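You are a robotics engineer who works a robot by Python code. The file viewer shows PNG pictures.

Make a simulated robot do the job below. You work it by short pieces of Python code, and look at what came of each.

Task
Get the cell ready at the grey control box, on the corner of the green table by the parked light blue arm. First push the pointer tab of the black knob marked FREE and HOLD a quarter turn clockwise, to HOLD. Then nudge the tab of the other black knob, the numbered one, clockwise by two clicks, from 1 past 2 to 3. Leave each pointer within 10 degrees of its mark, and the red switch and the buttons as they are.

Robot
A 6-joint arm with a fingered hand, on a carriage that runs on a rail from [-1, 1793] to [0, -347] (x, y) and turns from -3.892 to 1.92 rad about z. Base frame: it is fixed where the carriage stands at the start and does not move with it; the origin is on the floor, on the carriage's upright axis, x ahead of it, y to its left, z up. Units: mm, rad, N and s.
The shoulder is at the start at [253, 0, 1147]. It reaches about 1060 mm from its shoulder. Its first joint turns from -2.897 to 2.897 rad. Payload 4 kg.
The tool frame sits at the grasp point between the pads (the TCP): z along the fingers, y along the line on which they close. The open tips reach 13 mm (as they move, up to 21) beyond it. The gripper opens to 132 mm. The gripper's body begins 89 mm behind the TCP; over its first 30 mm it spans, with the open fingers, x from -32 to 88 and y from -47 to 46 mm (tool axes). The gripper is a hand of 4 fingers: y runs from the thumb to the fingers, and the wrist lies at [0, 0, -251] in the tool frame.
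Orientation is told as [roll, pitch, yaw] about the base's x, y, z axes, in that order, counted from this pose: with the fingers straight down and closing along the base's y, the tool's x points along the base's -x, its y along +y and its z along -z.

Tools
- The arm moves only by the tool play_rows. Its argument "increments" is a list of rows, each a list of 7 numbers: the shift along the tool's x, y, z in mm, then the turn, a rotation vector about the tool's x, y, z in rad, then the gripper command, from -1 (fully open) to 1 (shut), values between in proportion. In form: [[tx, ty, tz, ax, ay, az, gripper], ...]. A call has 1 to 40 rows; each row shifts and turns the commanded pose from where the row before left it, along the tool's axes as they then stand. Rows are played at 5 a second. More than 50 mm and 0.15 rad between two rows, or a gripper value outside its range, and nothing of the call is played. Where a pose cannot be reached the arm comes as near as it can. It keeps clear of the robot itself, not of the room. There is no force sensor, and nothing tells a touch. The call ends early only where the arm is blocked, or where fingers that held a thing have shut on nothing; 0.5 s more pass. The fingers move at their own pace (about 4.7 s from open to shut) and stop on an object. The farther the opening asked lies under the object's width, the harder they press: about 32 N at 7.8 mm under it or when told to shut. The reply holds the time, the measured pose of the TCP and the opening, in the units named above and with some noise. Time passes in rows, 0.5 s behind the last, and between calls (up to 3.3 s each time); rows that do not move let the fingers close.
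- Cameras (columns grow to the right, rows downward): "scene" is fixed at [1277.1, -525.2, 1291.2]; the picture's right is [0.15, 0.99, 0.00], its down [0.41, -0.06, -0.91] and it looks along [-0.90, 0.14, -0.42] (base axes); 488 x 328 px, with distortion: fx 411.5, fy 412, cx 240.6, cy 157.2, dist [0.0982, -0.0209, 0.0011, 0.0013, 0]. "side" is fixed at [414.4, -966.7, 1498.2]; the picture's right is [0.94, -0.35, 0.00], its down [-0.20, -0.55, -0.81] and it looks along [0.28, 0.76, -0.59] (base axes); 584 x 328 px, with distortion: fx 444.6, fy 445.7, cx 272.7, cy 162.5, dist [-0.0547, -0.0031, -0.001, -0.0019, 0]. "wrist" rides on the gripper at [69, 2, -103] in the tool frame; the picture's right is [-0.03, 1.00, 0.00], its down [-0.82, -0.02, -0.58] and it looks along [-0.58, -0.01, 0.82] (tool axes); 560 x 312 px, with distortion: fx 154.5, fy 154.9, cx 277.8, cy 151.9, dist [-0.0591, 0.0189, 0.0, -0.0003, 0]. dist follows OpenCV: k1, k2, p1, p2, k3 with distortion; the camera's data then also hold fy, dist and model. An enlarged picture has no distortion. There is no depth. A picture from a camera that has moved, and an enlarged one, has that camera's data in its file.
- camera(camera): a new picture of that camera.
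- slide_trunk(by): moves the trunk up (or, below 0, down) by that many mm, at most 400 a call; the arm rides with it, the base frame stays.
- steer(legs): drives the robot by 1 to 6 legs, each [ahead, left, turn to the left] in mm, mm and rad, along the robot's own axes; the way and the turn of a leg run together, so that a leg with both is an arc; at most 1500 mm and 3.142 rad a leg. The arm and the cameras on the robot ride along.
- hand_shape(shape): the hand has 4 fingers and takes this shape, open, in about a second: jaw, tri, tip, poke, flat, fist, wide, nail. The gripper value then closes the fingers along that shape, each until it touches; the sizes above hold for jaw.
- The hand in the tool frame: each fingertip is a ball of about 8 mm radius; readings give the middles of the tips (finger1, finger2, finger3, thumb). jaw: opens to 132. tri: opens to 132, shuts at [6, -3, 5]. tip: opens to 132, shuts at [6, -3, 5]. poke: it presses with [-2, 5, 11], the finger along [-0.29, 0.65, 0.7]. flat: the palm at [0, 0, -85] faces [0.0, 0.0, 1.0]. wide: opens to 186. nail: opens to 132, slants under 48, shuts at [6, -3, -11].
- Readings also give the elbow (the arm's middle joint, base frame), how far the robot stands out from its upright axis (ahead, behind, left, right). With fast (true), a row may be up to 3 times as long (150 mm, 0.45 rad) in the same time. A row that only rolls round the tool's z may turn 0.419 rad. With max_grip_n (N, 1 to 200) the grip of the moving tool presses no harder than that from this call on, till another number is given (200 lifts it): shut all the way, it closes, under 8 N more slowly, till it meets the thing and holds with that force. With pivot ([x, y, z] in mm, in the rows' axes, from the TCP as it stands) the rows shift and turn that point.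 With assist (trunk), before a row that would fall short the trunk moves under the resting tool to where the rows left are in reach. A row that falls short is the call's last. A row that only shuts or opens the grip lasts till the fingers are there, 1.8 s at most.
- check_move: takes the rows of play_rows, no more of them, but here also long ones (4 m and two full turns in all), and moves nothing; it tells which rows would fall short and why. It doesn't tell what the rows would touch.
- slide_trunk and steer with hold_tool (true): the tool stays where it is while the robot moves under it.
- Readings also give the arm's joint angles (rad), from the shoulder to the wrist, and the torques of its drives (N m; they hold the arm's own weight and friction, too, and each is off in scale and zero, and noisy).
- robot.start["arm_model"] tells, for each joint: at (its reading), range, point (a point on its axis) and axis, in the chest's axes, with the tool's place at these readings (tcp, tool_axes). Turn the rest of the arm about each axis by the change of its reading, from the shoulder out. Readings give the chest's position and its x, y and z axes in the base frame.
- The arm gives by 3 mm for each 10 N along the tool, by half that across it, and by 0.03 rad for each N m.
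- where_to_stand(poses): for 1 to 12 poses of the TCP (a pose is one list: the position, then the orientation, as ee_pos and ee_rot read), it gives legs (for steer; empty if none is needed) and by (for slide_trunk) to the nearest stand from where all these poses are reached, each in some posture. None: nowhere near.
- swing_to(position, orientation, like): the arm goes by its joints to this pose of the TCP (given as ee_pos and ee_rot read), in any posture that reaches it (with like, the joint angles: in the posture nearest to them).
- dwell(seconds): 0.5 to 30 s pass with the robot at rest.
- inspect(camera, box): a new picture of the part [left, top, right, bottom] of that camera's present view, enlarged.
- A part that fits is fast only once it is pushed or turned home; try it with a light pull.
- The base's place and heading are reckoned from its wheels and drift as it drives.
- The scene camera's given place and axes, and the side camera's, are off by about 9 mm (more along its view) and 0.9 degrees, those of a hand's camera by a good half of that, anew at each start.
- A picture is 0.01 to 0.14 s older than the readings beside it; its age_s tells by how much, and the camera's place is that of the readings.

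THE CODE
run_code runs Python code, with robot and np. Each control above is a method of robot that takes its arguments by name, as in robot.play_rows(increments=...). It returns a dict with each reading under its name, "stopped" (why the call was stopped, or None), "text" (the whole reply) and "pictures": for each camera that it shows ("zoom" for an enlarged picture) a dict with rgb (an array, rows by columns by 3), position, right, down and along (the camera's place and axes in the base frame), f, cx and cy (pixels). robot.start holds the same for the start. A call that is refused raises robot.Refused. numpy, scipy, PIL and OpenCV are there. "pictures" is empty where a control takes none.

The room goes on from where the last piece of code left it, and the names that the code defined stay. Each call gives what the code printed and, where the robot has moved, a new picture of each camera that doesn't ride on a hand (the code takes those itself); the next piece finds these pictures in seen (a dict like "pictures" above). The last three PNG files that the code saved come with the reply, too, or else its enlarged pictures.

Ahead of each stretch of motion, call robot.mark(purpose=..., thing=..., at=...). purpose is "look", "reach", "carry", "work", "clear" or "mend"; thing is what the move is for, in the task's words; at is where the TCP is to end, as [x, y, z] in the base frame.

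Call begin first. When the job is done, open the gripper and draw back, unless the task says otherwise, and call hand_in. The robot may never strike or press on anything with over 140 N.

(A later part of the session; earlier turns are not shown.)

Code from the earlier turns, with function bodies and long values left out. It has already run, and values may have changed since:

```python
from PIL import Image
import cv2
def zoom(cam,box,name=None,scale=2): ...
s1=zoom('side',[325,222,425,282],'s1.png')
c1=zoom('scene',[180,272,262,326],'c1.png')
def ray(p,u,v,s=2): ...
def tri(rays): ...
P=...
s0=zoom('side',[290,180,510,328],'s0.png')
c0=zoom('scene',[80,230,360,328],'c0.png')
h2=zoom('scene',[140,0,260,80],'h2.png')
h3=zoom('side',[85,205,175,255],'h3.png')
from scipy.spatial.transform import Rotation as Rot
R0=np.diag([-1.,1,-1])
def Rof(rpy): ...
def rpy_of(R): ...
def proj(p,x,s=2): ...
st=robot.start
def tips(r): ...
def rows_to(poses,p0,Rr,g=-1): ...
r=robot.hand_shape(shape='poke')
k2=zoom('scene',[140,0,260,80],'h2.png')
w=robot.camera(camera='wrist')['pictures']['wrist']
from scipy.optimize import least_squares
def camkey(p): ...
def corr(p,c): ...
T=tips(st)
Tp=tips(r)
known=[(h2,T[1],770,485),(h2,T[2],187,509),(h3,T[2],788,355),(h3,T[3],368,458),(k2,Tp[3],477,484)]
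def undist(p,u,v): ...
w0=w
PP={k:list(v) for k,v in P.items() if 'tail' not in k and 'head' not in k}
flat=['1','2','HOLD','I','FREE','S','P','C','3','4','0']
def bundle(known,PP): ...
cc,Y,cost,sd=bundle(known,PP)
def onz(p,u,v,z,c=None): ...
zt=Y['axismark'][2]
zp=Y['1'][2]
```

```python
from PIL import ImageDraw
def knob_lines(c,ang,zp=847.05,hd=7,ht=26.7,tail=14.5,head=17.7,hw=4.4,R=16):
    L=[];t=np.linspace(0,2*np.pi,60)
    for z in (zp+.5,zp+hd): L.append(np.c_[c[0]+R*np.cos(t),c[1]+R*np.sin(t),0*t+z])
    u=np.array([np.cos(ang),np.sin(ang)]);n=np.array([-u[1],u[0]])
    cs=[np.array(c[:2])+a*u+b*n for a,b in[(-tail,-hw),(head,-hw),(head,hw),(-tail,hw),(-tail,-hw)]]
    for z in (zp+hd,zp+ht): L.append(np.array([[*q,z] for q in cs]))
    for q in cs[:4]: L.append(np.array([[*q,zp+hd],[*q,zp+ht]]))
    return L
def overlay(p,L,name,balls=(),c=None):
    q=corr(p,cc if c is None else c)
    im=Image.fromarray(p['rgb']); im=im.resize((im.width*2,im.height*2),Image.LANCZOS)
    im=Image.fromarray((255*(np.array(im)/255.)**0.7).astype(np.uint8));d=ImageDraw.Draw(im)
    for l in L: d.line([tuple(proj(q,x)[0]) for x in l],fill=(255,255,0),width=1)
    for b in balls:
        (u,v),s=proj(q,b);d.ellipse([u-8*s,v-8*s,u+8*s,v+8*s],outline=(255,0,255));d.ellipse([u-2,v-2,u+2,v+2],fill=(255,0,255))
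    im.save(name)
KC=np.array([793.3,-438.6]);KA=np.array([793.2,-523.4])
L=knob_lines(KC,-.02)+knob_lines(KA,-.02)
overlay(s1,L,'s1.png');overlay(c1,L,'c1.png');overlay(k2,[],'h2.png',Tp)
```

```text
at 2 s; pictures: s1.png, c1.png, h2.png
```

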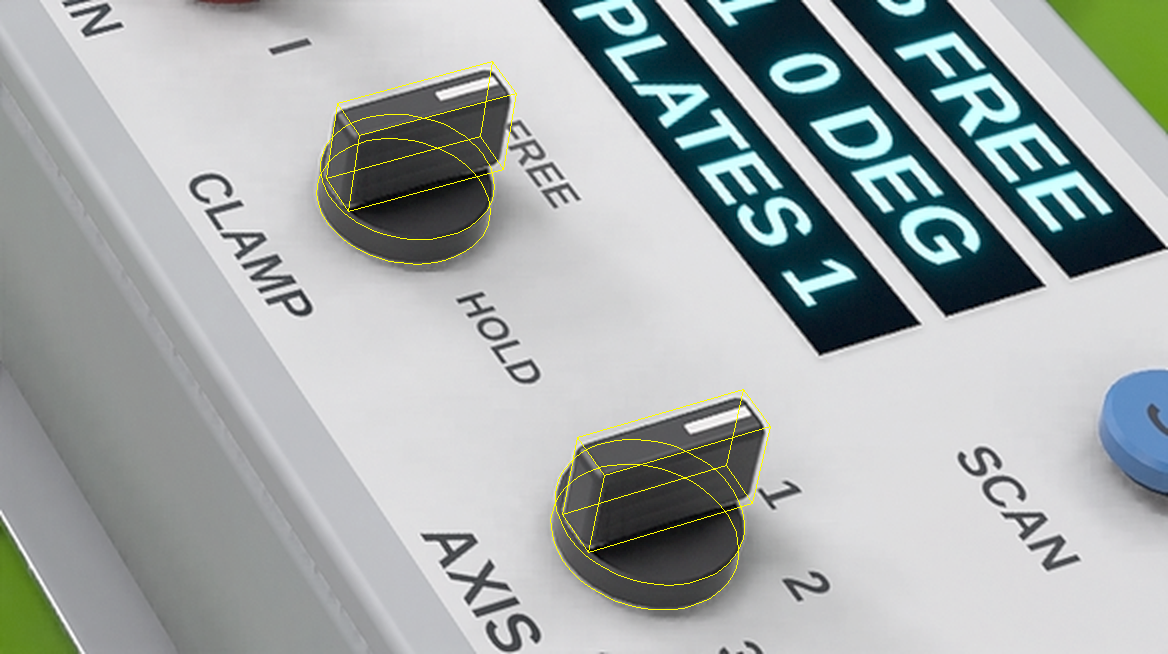

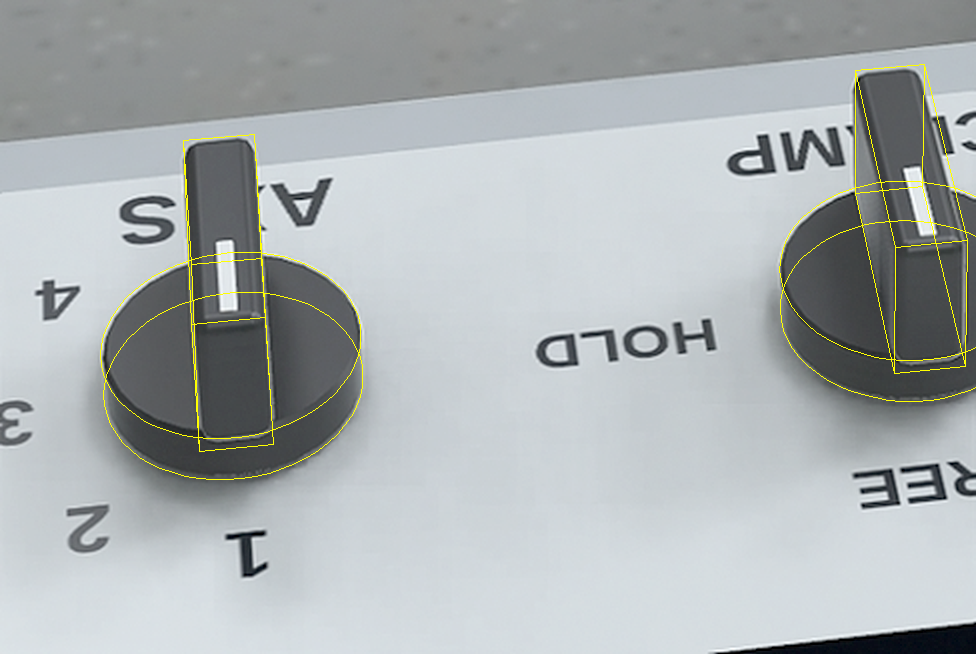

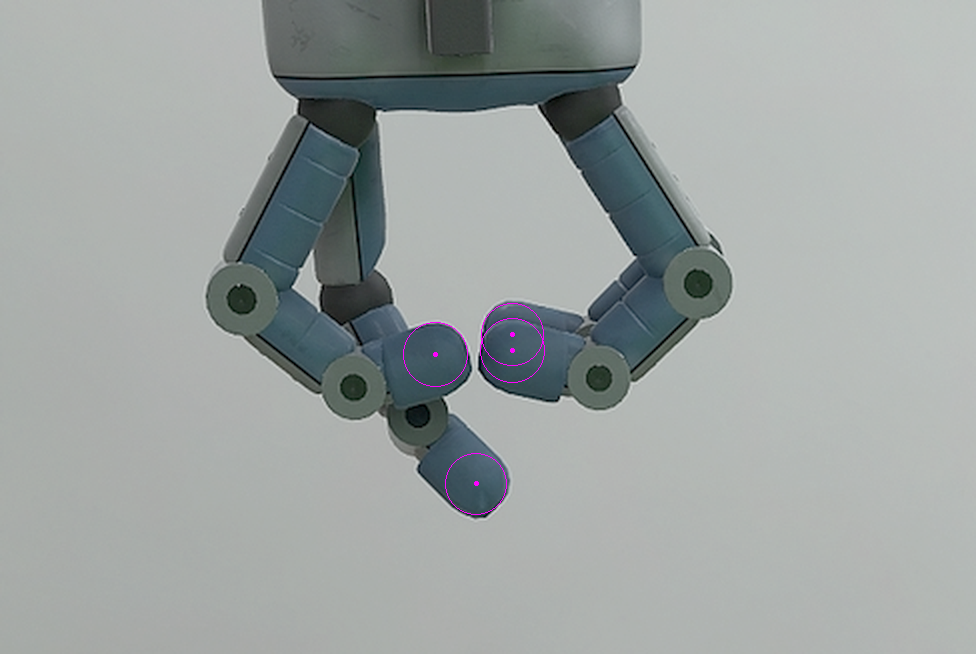

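```python
from scipy.spatial.transform import Slerp
TIP=np.array([1.4,-0.5,5.2]);RW=Rof([0,0,-0.45])
def tcp_for(ball): return np.array(ball,float)-RW@TIP
cmd_p=np.array(r['ee_pos'],float);cmd_R=Rof(r['ee_rot'])
def play(poses,check=True):
    global cmd_p,cmd_R,r
    rows=rows_to(poses,cmd_p,cmd_R)
    if check:
        t=robot.check_move(increments=rows)['text']
        if 'every row is in reach' not in t: print(t);return None
    r=robot.play_rows(increments=rows)
    cmd_p,cmd_R=np.array(poses[-1][0],float),poses[-1][1]
    print(r['text'],'\nstopped',r['stopped'],'cmd',cmd_p,'ball',tips(r)[3]);return r
hover=tcp_for([KC[0]-11,KC[1]-16.5,896])
robot.mark(purpose='reach',thing='pointer tab of the black knob marked FREE and HOLD',at=[float(x) for x in tcp_for([KC[0]-11,KC[1]-16.5,866])])
p0=cmd_p.copy();mid=np.array([720,-460,1030.]);sl=Slerp([0,1],Rot.from_matrix([cmd_R,RW]));N=18;poses=[]
for i in range(1,N+1):
    s=i/N;s=s*s*(3-2*s)
    poses.append(((1-s)**2*p0+2*s*(1-s)*mid+s*s*hover,sl(s).as_matrix()))
print(np.linalg.norm(np.array(rows_to(poses,cmd_p,cmd_R))[:,:3],axis=1))
if play(poses):
    r1=r
    s2=zoom('side',[310,200,410,270]);c3=zoom('scene',[205,252,295,314])
    w1=robot.inspect(camera='wrist',box=[200,90,380,200])['pictures']['zoom']
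    overlay(s2,L,'s1.png',tips(r));overlay(c3,L,'c1.png',tips(r));overlay(w1,L,'w.png',tips(r))
```

```text
[ 6.22 17.49 26.77 33.89 38.81 41.63 42.55 41.82 39.77 36.73 33.02 28.94 24.71 20.46 16.22 11.91  7.41  2.57]
t: 5.7
ee_pos: [783.9, -456.9, 901.9]
ee_rot: [-0.001, -0.004, -0.446]
width: 0.2
shape: poke
fingertips: [[17.5, 10.4, -32.7], [-18.3, 11.1, -33.6], [-17.5, -11.0, -33.9], [-0.1, -0.3, 5.7]]
joint angles: [0.71, 0.984, 0.0, 1.234, 0.002, 0.92, -1.836]
joint torques: [-0.04, -36.23, -0.42, -6.91, 0.05, -0.03, 0.0]
elbow: [538.2, -246.5, 1349.2]
joints allow a turn about the tool's z of: [4.712, -1.047]
trunk travel left (down, up): [-462.0, 166.0]
robot x, y, heading: [2.4, 0.1, 0.002]
stands out: [846.0, 300.0, 2023.0, 577.0]
chest position: [253.0, 0.6, 1146.8]
chest axes: [[1.0, 0.0, 0.0], [0.0, 1.0, 0.0], [0.0, 0.0, 1.0]] 
stopped None cmd [ 783.78 -455.26  901.2 ] ball [ 783.88 -457.23  896.2 ]
4.61 times; it has an f, cx and cy of its own {'position': array([ 414.4, -966.7, 1498.2]), 'right': array([ 0.94, -0.35,  0.  ]), 'down': array([-0.2 , -0.55, -0.81]), 'along': array([ 0.28,  0.76, -0.59]), 'f': 2049.8, 'cx': -114.3, 'cy': -172.8, 'age_s': 0.041} (327, 584, 3)
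5.42 times; it has an f, cx and cy of its own {'position': array([1277.1, -525.2, 1291.2]), 'right': array([0.15, 0.99, 0.  ]), 'down': array([ 0.41, -0.06, -0.91]), 'along': array([-0.9 ,  0.14, -0.42]), 'f': 2229.1, 'cx': 193.7, 'cy': -508.8, 'age_s': 0.031} (327, 488, 3)
at 6 s; pictures: scene, side, s1.png, c1.png, w.png
```

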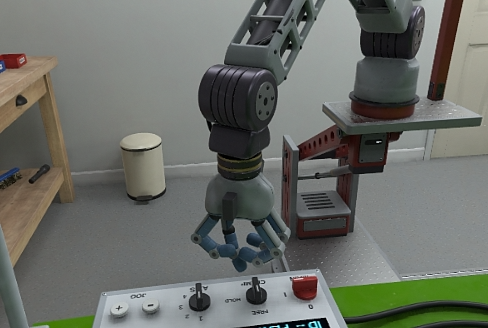

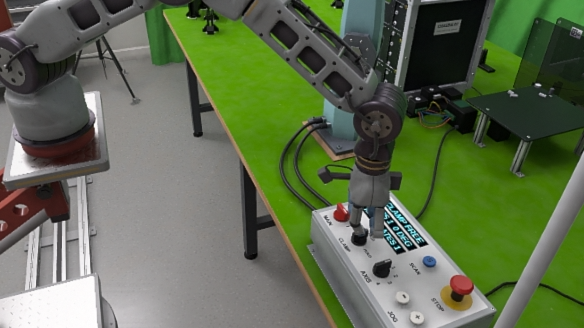

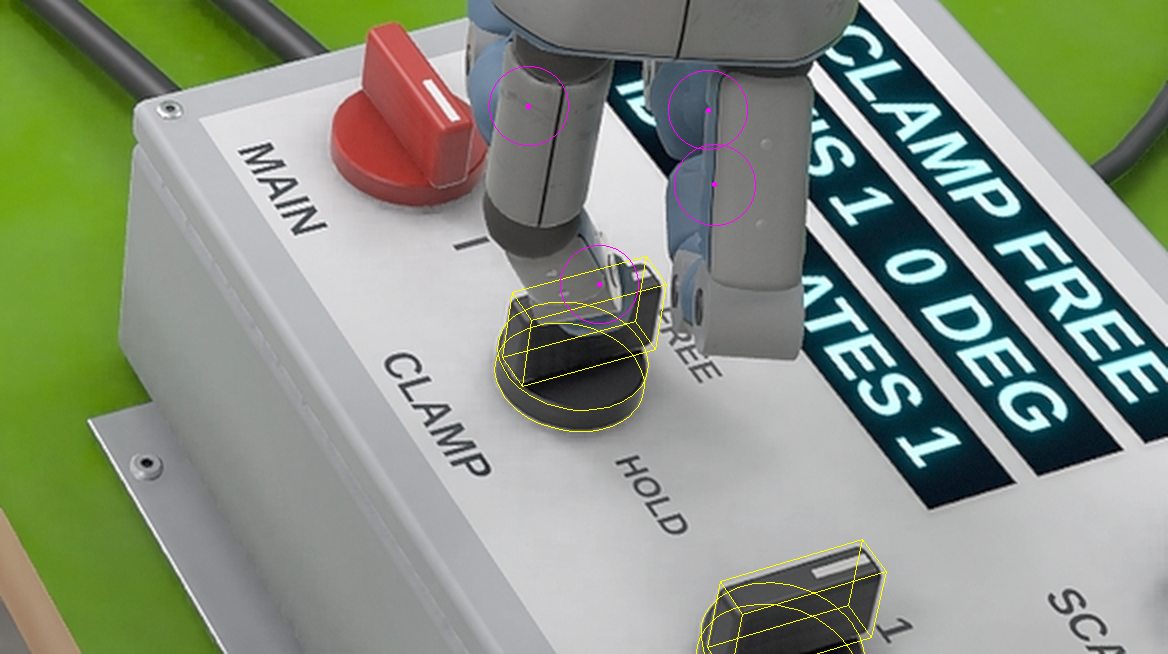

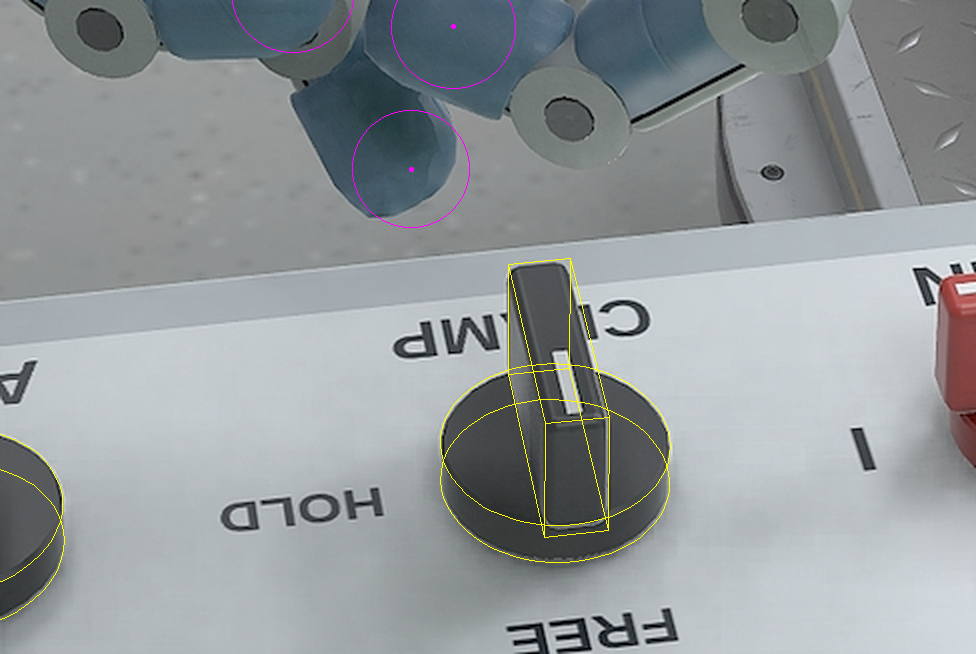

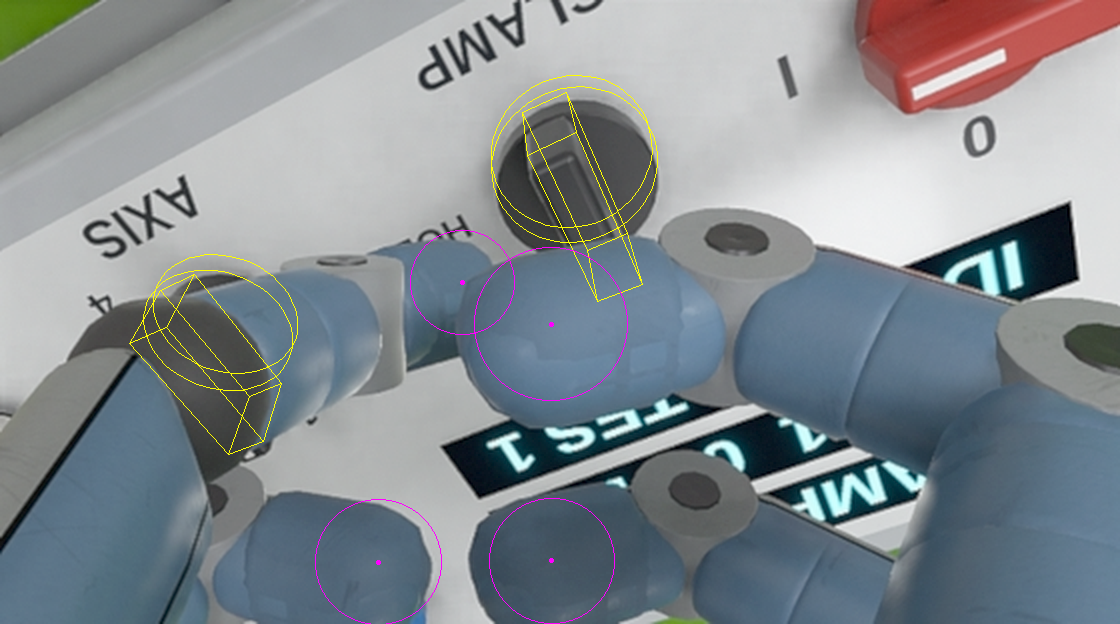

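```python
rr=robot.inspect(camera='wrist',box=[190,95,370,215]);w2=rr['pictures']['zoom'];print(rr.keys(),{k:v for k,v in w2.items() if k!='rgb'},{k:v for k,v in w1.items() if k!='rgb'})
c4=zoom('scene',[185,215,295,290])
s3=zoom('side',[330,195,410,250])
z18=np.zeros(18)
overlay(w2,[],'w.png',tips(r),c=z18);overlay(c4,[],'c1.png',tips(r));overlay(s3,[],'s1.png',tips(r))
for t in tips(r): print(proj(w2,t),proj(corr(c4,cc),t),proj(corr(s3,cc),t))
```

```text
dict_keys(['stopped', 'text', '2.53 times; it has an f, cx and cy of its own', 'pictures']) {'position': array([ 722.9, -425.9, 1005.3]), 'right': array([ 0.45,  0.89, -0.  ]), 'down': array([ 0.73, -0.37,  0.58]), 'along': array([ 0.52, -0.26, -0.81]), 'f': 391.6, 'cx': 273.8, 'cy': 147.6, 'age_s': 0.029} {'position': array([ 722.9, -425.9, 1005.3]), 'right': array([ 0.45,  0.89, -0.  ]), 'down': array([ 0.73, -0.37,  0.58]), 'along': array([ 0.52, -0.26, -0.81]), 'f': 426.5, 'cx': 244.1, 'cy': 175.6, 'age_s': 0.029}
4.44 times; it has an f, cx and cy of its own {'position': array([1277.1, -525.2, 1291.2]), 'right': array([0.15, 0.99, 0.  ]), 'down': array([ 0.41, -0.06, -0.91]), 'along': array([-0.9 ,  0.14, -0.42]), 'f': 1826.3, 'cx': 246.6, 'cy': -255.2, 'age_s': 0.031} (327, 488, 3)
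5.88 times; it has an f, cx and cy of its own {'position': array([ 414.4, -966.7, 1498.2]), 'right': array([ 0.94, -0.35,  0.  ]), 'down': array([-0.2 , -0.55, -0.81]), 'along': array([ 0.28,  0.76, -0.59]), 'f': 2614.2, 'cx': -284.7, 'cy': -190.9, 'age_s': 0.041} (327, 584, 3)
(array([638.81, 296.13]), np.float64(9.00600725119125)) (array([604.13, 222.01]), np.float64(6.0116058946058)) (array([396.22, 194.35]), np.float64(6.2972443685717545))
(array([633.32, 513.86]), np.float64(7.327313669899695)) (array([547.47, 345.42]), np.float64(6.344131362451471)) (array([625.1, 199.4]), np.float64(6.318560297837855))
(array([471.  , 514.31]), np.float64(7.354665443226148)) (array([415.87, 316.38]), np.float64(6.272249945446433)) (array([633.32, 294.54]), np.float64(6.4578950073732635))
(array([546.91, 249.69]), np.float64(6.0891693841280805)) (array([512.79, 462.15]), np.float64(5.982355666815399)) (array([486.74, 421.84]), np.float64(6.202236204813642))
at 6 s; pictures: w.png, c1.png, s1.png
```

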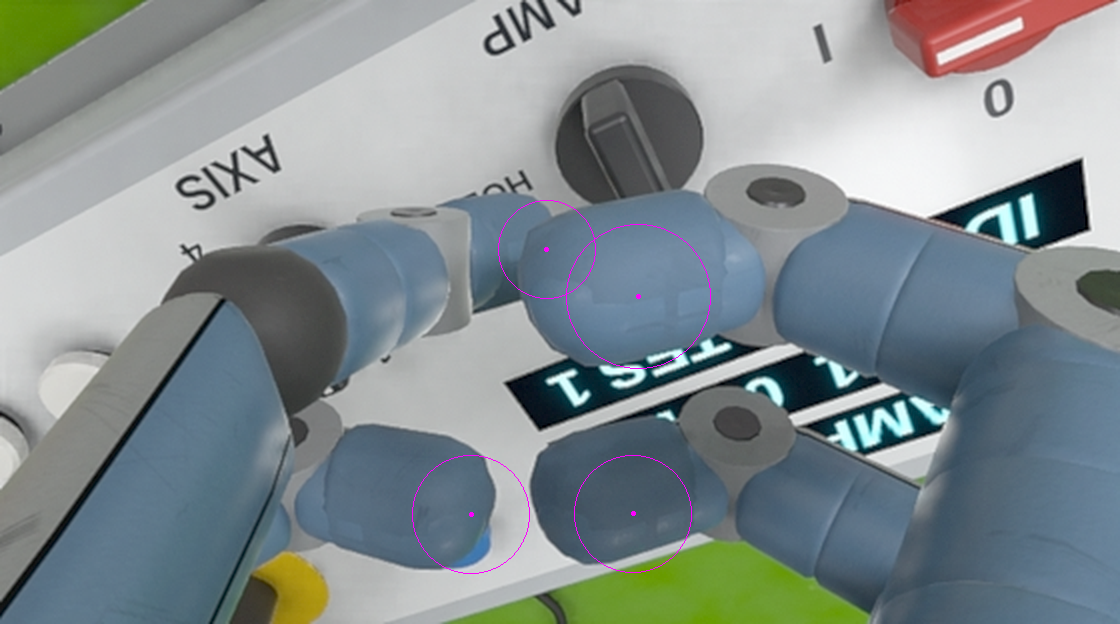

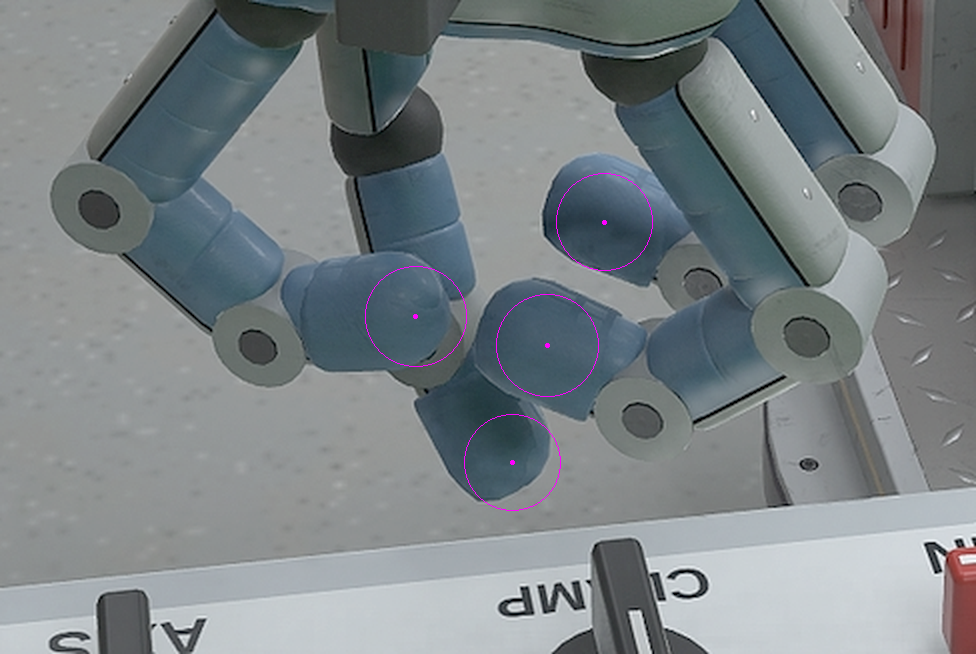

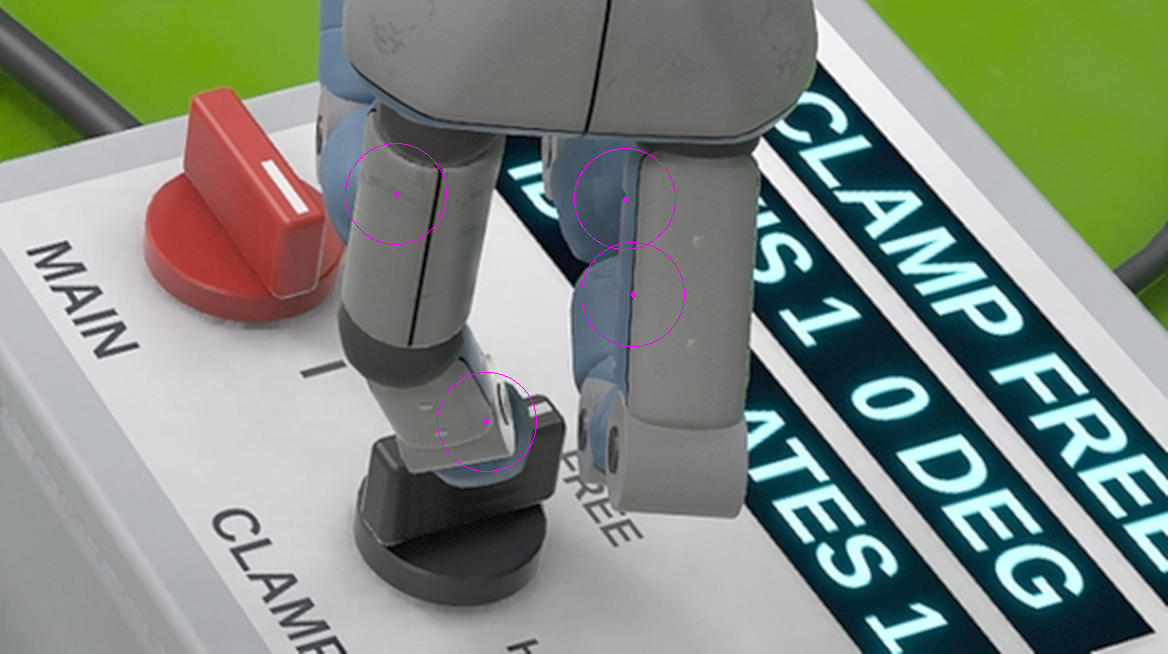

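```python
T1=tips(r1)
known2=known+[(c4,T1[0],595,210),(c4,T1[1],531,336),(c4,T1[2],398,308),(c4,T1[3],499,450),(w2,T1[0],597,285),(w2,T1[1],592,500),(w2,T1[2],435,500),(w2,T1[3],510,245),(s3,T1[3],478,430)]
PP2={k:[a for a in v if a[0] is not w0] for k,v in PP.items()}
for k,uv in {'I':(789,77),'0':(980,136),'P':(436,68),'S':(104,239),'redmark':(959,74)}.items(): PP2[k].append((w1,*uv))
cc2,Y2,cost,sd=bundle(known2,PP2)
print(cc2.reshape(3,6)*[1,1,1,57,57,57],cost,sd)
for k in Y2: print(k,Y2[k],Y2[k]-Y[k])
dC=(Y2['HOLD']-Y['HOLD']+Y2['I']-Y['I'])/2;dA=(Y2['1']-Y['1']+Y2['S']-Y['S'])/2
KC2=KC+dC[:2];KA2=KA+dA[:2];zp2=np.mean([Y2[k][2] for k in flat]);print(KC2,KA2,zp2)
L=knob_lines(KC2,-.02,zp=zp2)+knob_lines(KA2,-.02,zp=zp2)
overlay(s2,L,'s1.png',T1,c=cc2);overlay(c3,L,'c1.png',T1,c=cc2);overlay(w1,L,'w.png',T1,c=cc2)
```

```text
[[ 1.76 -4.62  0.11 -0.14 -0.07  0.07]
 [ 0.01 -2.95  0.58  0.75 -0.91  0.19]
 [ 4.52  1.27 -3.12  0.13  0.46  0.07]] 11.546884787869816 [0.55 0.42 0.57]
clampmark [ 805.98 -437.23  873.25] [ 2.83  1.75 -0.34]
axismark [ 806.15 -522.12  873.37] [ 2.99  1.48 -0.42]
1 [ 823.76 -521.88  846.64] [ 3.16  1.51 -0.43]
2 [ 816.96 -540.62  846.61] [ 3.17  1.41 -0.44]
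HOLD [ 796.05 -472.68  846.59] [ 2.92  1.55 -0.43]
I [ 796.14 -392.63  846.61] [ 2.74  1.74 -0.41]
FREE [ 825.44 -437.07  846.76] [ 2.97  1.78 -0.4 ]
S [ 764.23 -531.6   846.59] [ 2.83  1.15 -0.44]
P [ 764.23 -452.    846.68] [ 2.82  1.59 -0.44]
C [ 764.39 -420.69  846.62] [ 2.66  1.57 -0.43]
cm_in [ 799.92 -437.05  873.25] [ 2.8   1.72 -0.35]
cm_out [ 812.03 -437.43  873.32] [ 2.87  1.77 -0.32]
am_in [ 800.26 -522.03  873.55] [ 2.96  1.46 -0.44]
am_out [ 812.2  -522.21  873.42] [ 3.03  1.51 -0.41]
minus [ 795.76 -591.76  856.32] [ 3.03  1.16 -0.65]
plus [ 795.63 -635.95  856.3 ] [ 3.14  0.98 -0.67]
screw1 [ 750.53 -328.01  846.25] [2.76 1.68 0.09]
3 [ 797.61 -549.77  846.66] [ 3.08  1.29 -0.43]
4 [ 776.96 -543.86  846.66] [ 2.95  1.23 -0.43]
0 [ 824.73 -362.    846.65] [ 2.8   1.9  -0.42]
redmark [ 795.93 -373.29  873.53] [ 2.41  1.73 -0.51]
[ 796.13 -436.95] [ 796.2  -522.07] 846.6429208986726
at 6 s; pictures: s1.png, c1.png, w.png
```

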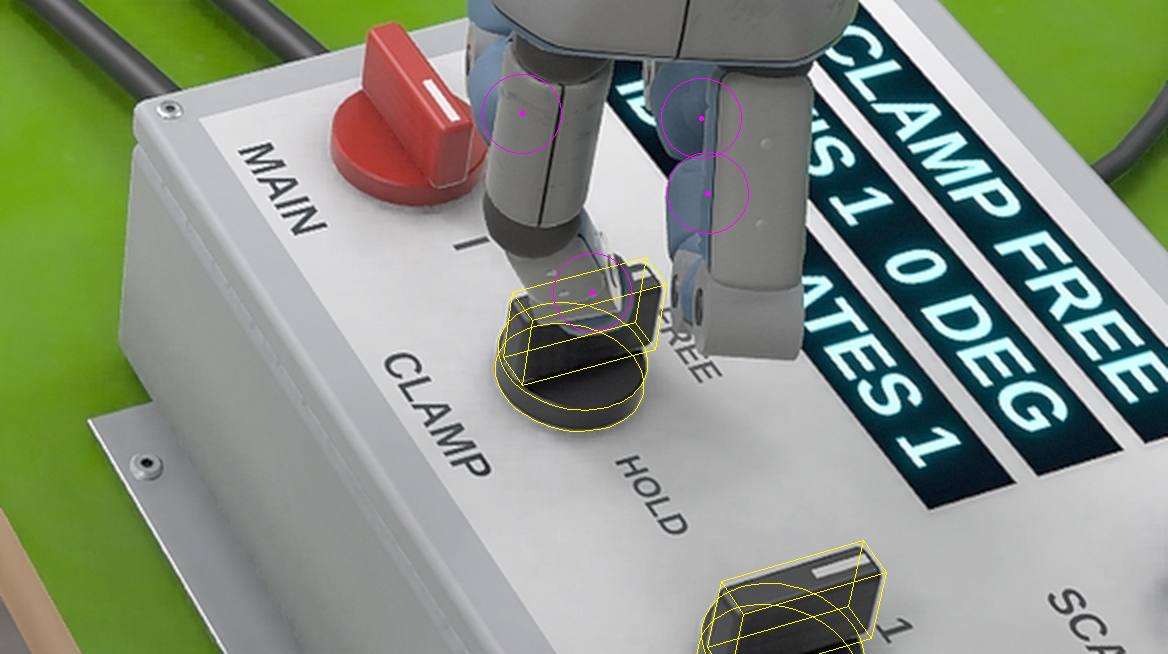

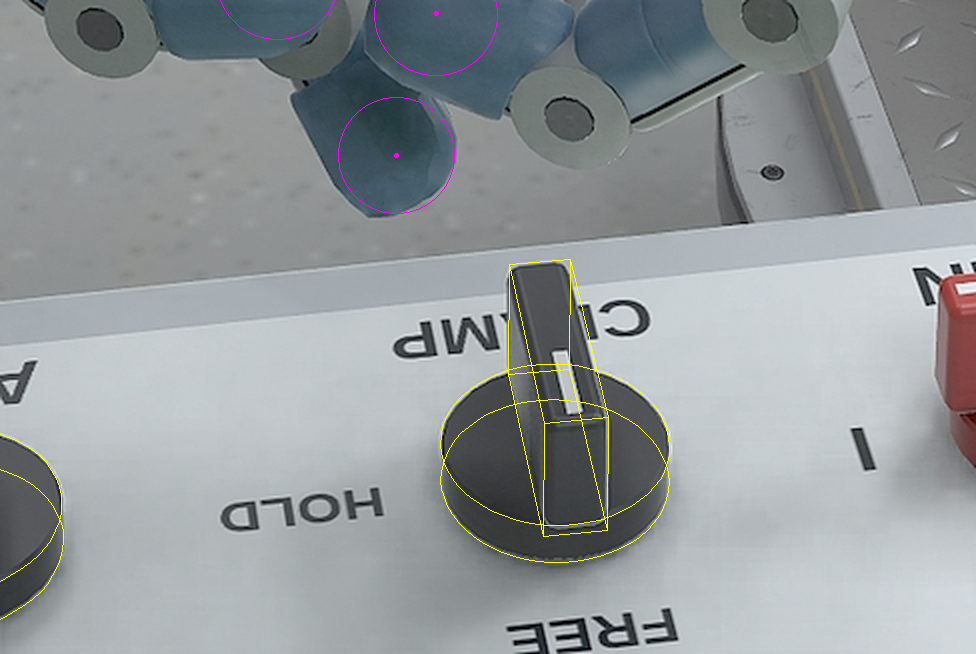

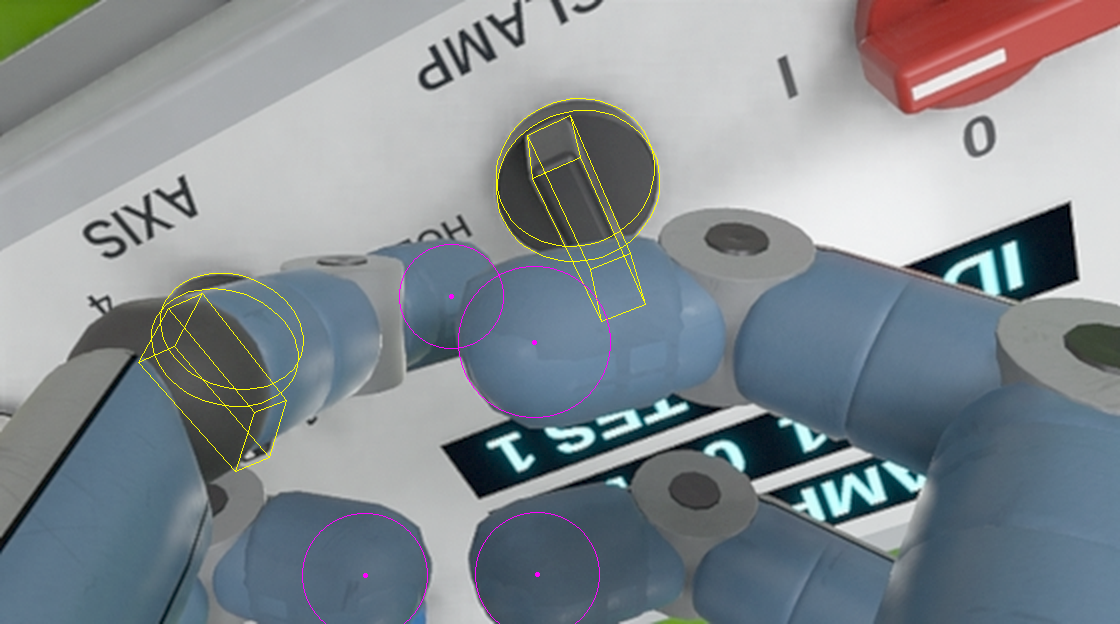

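```python
cc=cc2;KC,KA,zp=KC2,KA2,zp2
TIP=np.array(r['fingertips'][3]);cmd_p=np.array(r['ee_pos'],float)
ZB=865.0
def ball(K,deg,a=10.8,d=12.4,z=ZB):
    t=-np.radians(deg);c,s=np.cos(t),np.sin(t)
    return np.array([K[0]+c*-a-s*-d,K[1]+s*-a+c*-d,z])
def P_(bs): return [(tcp_for(b),RW) for b in bs]
def mark_angle(p,K):
    # white pointer line, on the plane of the tab's top
    q=corr(p,cc);g=np.arange(-19,19,.15);xx,yy=np.meshgrid(g,g)
    D=np.stack([xx+K[0],yy+K[1],0*xx+zp+26.7],-1)-q['position'];z=D@q['along']
    u=(q['f']*(D@q['right'])/z+q['cx']).astype('f4');v=(q['f']*(D@q['down'])/z+q['cy']).astype('f4')
    im=cv2.remap(p['rgb'],u,v,cv2.INTER_LINEAR).min(2)
    n,lab,stt,cen=cv2.connectedComponentsWithStats((im>125).astype('u1'));out=[]
    for i in range(1,n):
        m=lab==i;A=m.sum()*.0225
        if 10<A<45:
            pts=np.c_[xx[m],yy[m]];c=pts.mean(0);ev,V=np.linalg.eigh(np.cov(pts.T));d=V[:,1]*np.sign(V[:,1]@c)
            if 6<np.linalg.norm(c)<14: out.append(dict(by_centre=round(-np.degrees(np.arctan2(c[1],c[0])),1),by_line=round(-np.degrees(np.arctan2(d[1],d[0])),1),rad=round(np.linalg.norm(c),1),area=round(A,1)))
    return out
print(mark_angle(c1,KC),mark_angle(c1,KA),mark_angle(s1,KC),mark_angle(s1,KA))
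def look(K,deg):
    global pc,ps,pw
    pc=robot.inspect(camera='scene',box=[212,256,302,318] if K is KC else [155,260,245,322])['pictures']['zoom']
    ps=robot.inspect(camera='side',box=[320,195,450,295])['pictures']['zoom']
    pw=robot.inspect(camera='wrist',box=[200,90,380,200])['pictures']['zoom']
    print('angle',mark_angle(pc,K),mark_angle(ps,K))
    b=tips(r)[3:]
    overlay(pc,[],'c1.png',b);overlay(ps,[],'s1.png');overlay(pw,knob_lines(K,-np.radians(deg),zp=zp),'w.png',b)
b0=tips(r)[3];b1=ball(KC,0,d=16.5)
bs=[np.r_[b0[:2]+(b1[:2]-b0[:2])*f,z] for f,z in[(.2,892),(.5,883),(.8,874),(1,867.5)]]+[ball(KC,0,d=14.5),ball(KC,0)]+[ball(KC,t) for t in np.arange(7.5,68,7.5)]
robot.mark(purpose='work',thing='pointer tab of the black knob marked FREE and HOLD',at=[float(x) for x in tcp_for(ball(KC,90))])
if play(P_(bs)): print('want',bs[-1]);look(KC,67.5)
```

```text
[{'by_centre': np.float64(1.8), 'by_line': np.float64(0.1), 'rad': np.float64(10.0), 'area': np.float64(25.5)}] [{'by_centre': np.float64(0.2), 'by_line': np.float64(0.1), 'rad': np.float64(10.0), 'area': np.float64(25.5)}] [{'by_centre': np.float64(0.4), 'by_line': np.float64(-0.0), 'rad': np.float64(9.8), 'area': np.float64(28.3)}] [{'by_centre': np.float64(0.5), 'by_line': np.float64(0.0), 'rad': np.float64(9.9), 'area': np.float64(27.5)}]
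t: 9.0
ee_pos: [780.7, -430.8, 871.2]
ee_rot: [-0.001, -0.004, -0.446]
width: 0.2
shape: poke
fingertips: [[17.5, 10.4, -32.7], [-18.3, 11.1, -33.6], [-17.5, -11.0, -33.9], [0.4, 0.7, 4.6]]
joint angles: [0.686, 0.988, 0.0, 1.326, 0.0, 0.824, -1.812]
joint torques: [-0.28, -35.6, -0.95, -6.32, 0.38, 0.13, -0.03]
elbow: [543.7, -240.6, 1349.5]
joints allow a turn about the tool's z of: [4.712, -1.222]
trunk travel left (down, up): [-462.0, 166.0]
robot x, y, heading: [2.4, 0.1, 0.002]
stands out: [843.0, 300.0, 2023.0, 577.0]
chest position: [252.9, 0.6, 1146.8]
chest axes: [[1.0, 0.0, 0.0], [0.0, 1.0, 0.0], [0.0, 0.0, 1.0]] 
stopped None cmd [ 780.58 -431.41  870.7 ] ball [ 780.66 -430.01  866.6 ]
want [ 780.54 -431.72  865.  ]
angle [] []
at 9 s; pictures: scene, side, c1.png, s1.png, w.png
```

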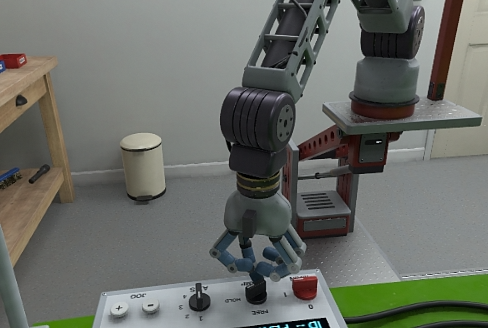

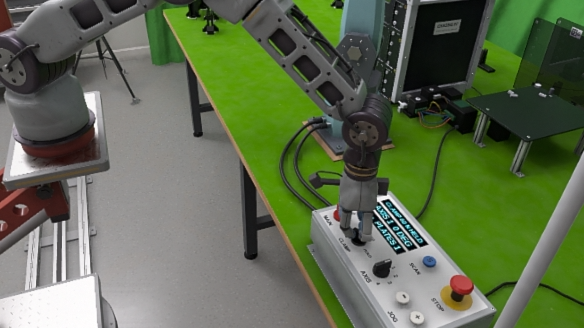

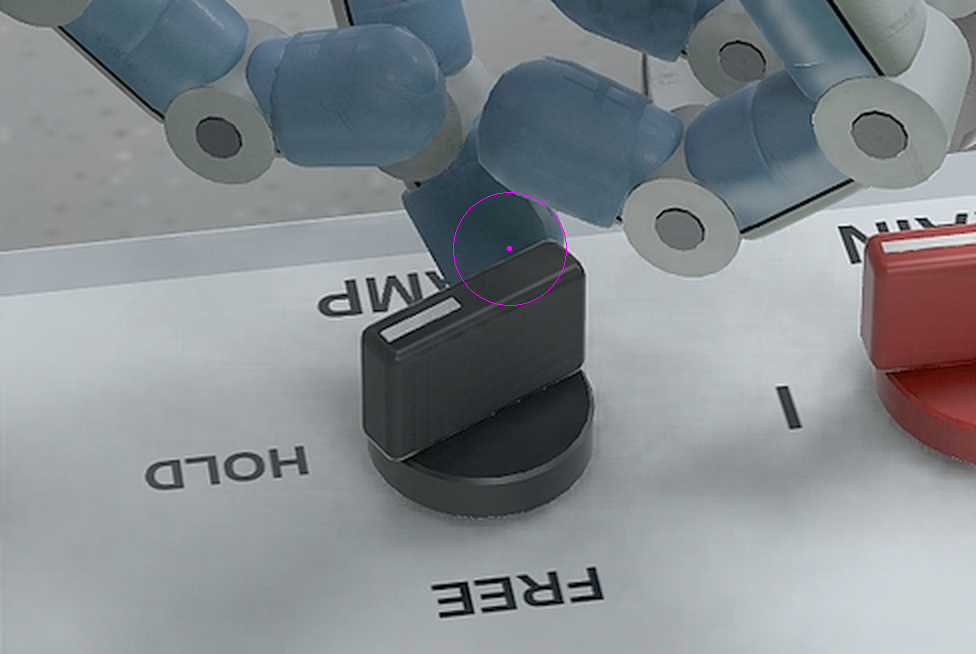

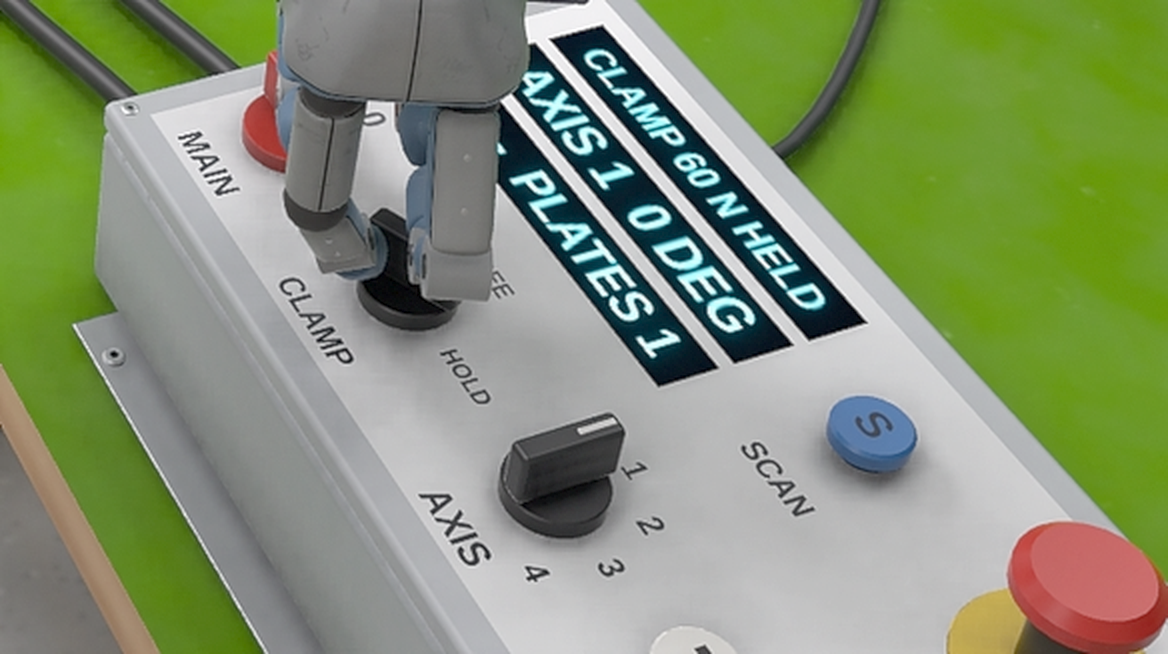

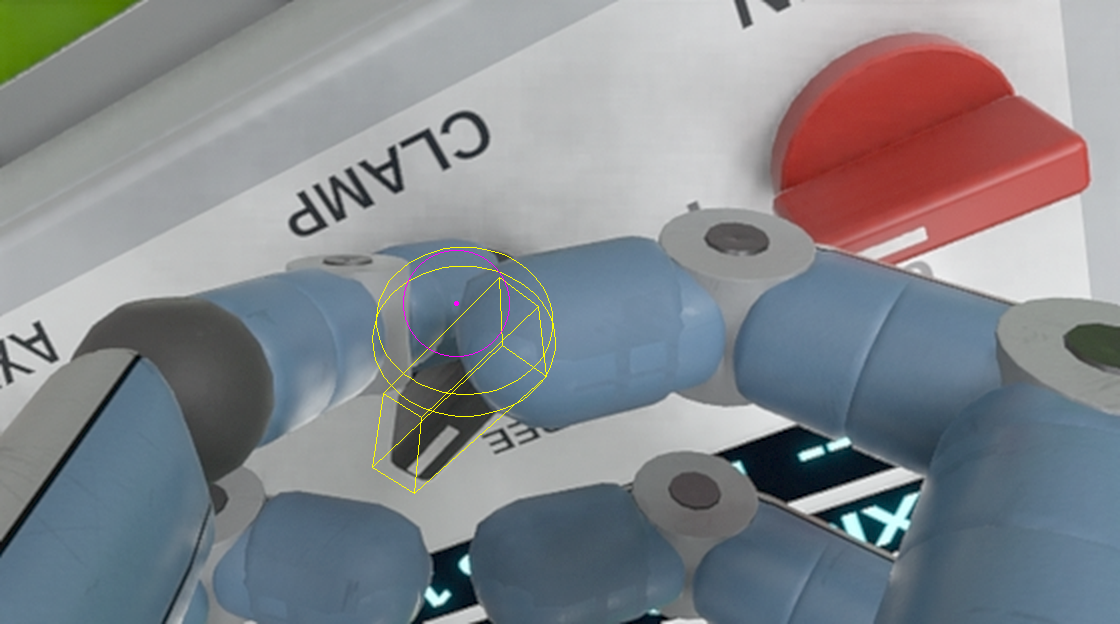

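```python
def mark_angle(p,K,th=None):
    q=corr(p,cc);g=np.arange(-19,19,.15);xx,yy=np.meshgrid(g,g)
    D=np.stack([xx+K[0],yy+K[1],0*xx+zp+26.7],-1)-q['position'];z=D@q['along']
    u=(q['f']*(D@q['right'])/z+q['cx']).astype('f4');v=(q['f']*(D@q['down'])/z+q['cy']).astype('f4')
    im=cv2.remap(p['rgb'],u,v,cv2.INTER_LINEAR).min(2)
    for th in (130,110,90,75,60):
        n,lab,stt,cen=cv2.connectedComponentsWithStats((im>th).astype('u1'))
        for i in range(1,n):
            m=lab==i;A=m.sum()*.0225
            if 20<A<45:
                pts=np.c_[xx[m],yy[m]];c=pts.mean(0);ev,V=np.linalg.eigh(np.cov(pts.T));d=V[:,1]*np.sign(V[:,1]@c)
                if 6<np.linalg.norm(c)<14 and ev[1]>10*ev[0]: return 'centre %.1f line %.1f rad %.1f area %.1f'%(-np.degrees(np.arctan2(c[1],c[0])),-np.degrees(np.arctan2(d[1],d[0])),np.linalg.norm(c),A)
print(mark_angle(pc,KC),'|',mark_angle(pw,KC))
def intab(b,K,deg):
    t=np.radians(deg);c,s=np.cos(t),np.sin(t);v=b[:2]-K;return np.array([c*v[0]-s*v[1],s*v[0]+c*v[1]])
for dg in (56,58,60,62): print(dg,intab(tips(r)[3],KC,dg))
```

```text
centre 64.2 line 63.6 rad 10.5 area 22.1 | centre 62.5 line 63.3 rad 8.6 area 20.2
56 [-14.41  -8.94]
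58 [-14.09  -9.44]
60 [-13.75  -9.93]
62 [-13.4 -10.4]
at 9 s; pictures: none, as the robot has not moved
```

```python
bs=[ball(KC,t,a=a,d=11.7) for t,a in [(70,11.0),(77,10.6),(83,10.3),(88,10.2),(91,10.2)]]
if play(P_(bs)): print('want',bs[-1],intab(tips(r)[3],KC,90));look(KC,90);print(mark_angle(pw,KC))
```

```text
t: 10.3
ee_pos: [784.7, -425.4, 871.2]
ee_rot: [-0.001, -0.004, -0.446]
width: 0.2
shape: poke
fingertips: [[17.5, 10.4, -32.7], [-18.3, 11.1, -33.6], [-17.5, -11.0, -33.9], [-0.4, 1.3, 6.0]]
joint angles: [0.675, 0.986, 0.0, 1.328, 0.002, 0.822, -1.801]
joint torques: [-0.01, -35.45, -0.96, -6.11, -0.02, -0.07, 0.05]
elbow: [546.7, -234.3, 1346.7]
joints allow a turn about the tool's z of: [4.712, -1.222]
trunk travel left (down, up): [-462.0, 166.0]
robot x, y, heading: [2.4, 0.1, 0.002]
stands out: [847.0, 300.0, 2023.0, 577.0]
chest position: [252.9, 0.7, 1146.8]
chest axes: [[1.0, 0.0001, 0.0], [-0.0001, 1.0, 0.0], [0.0, 0.0, 1.0]] 
stopped None cmd [ 784.65 -426.24  870.7 ] ball [ 785.64 -424.42  865.2 ]
want [ 784.61 -426.55  865.  ] [-12.54 -10.49]
angle centre 89.8 line 89.7 rad 10.2 area 22.3 centre 96.9 line 121.1 rad 8.4 area 28.2
centre 89.5 line 90.1 rad 9.5 area 21.6
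at 10 s; pictures: scene, side, c1.png, s1.png, w.png
```

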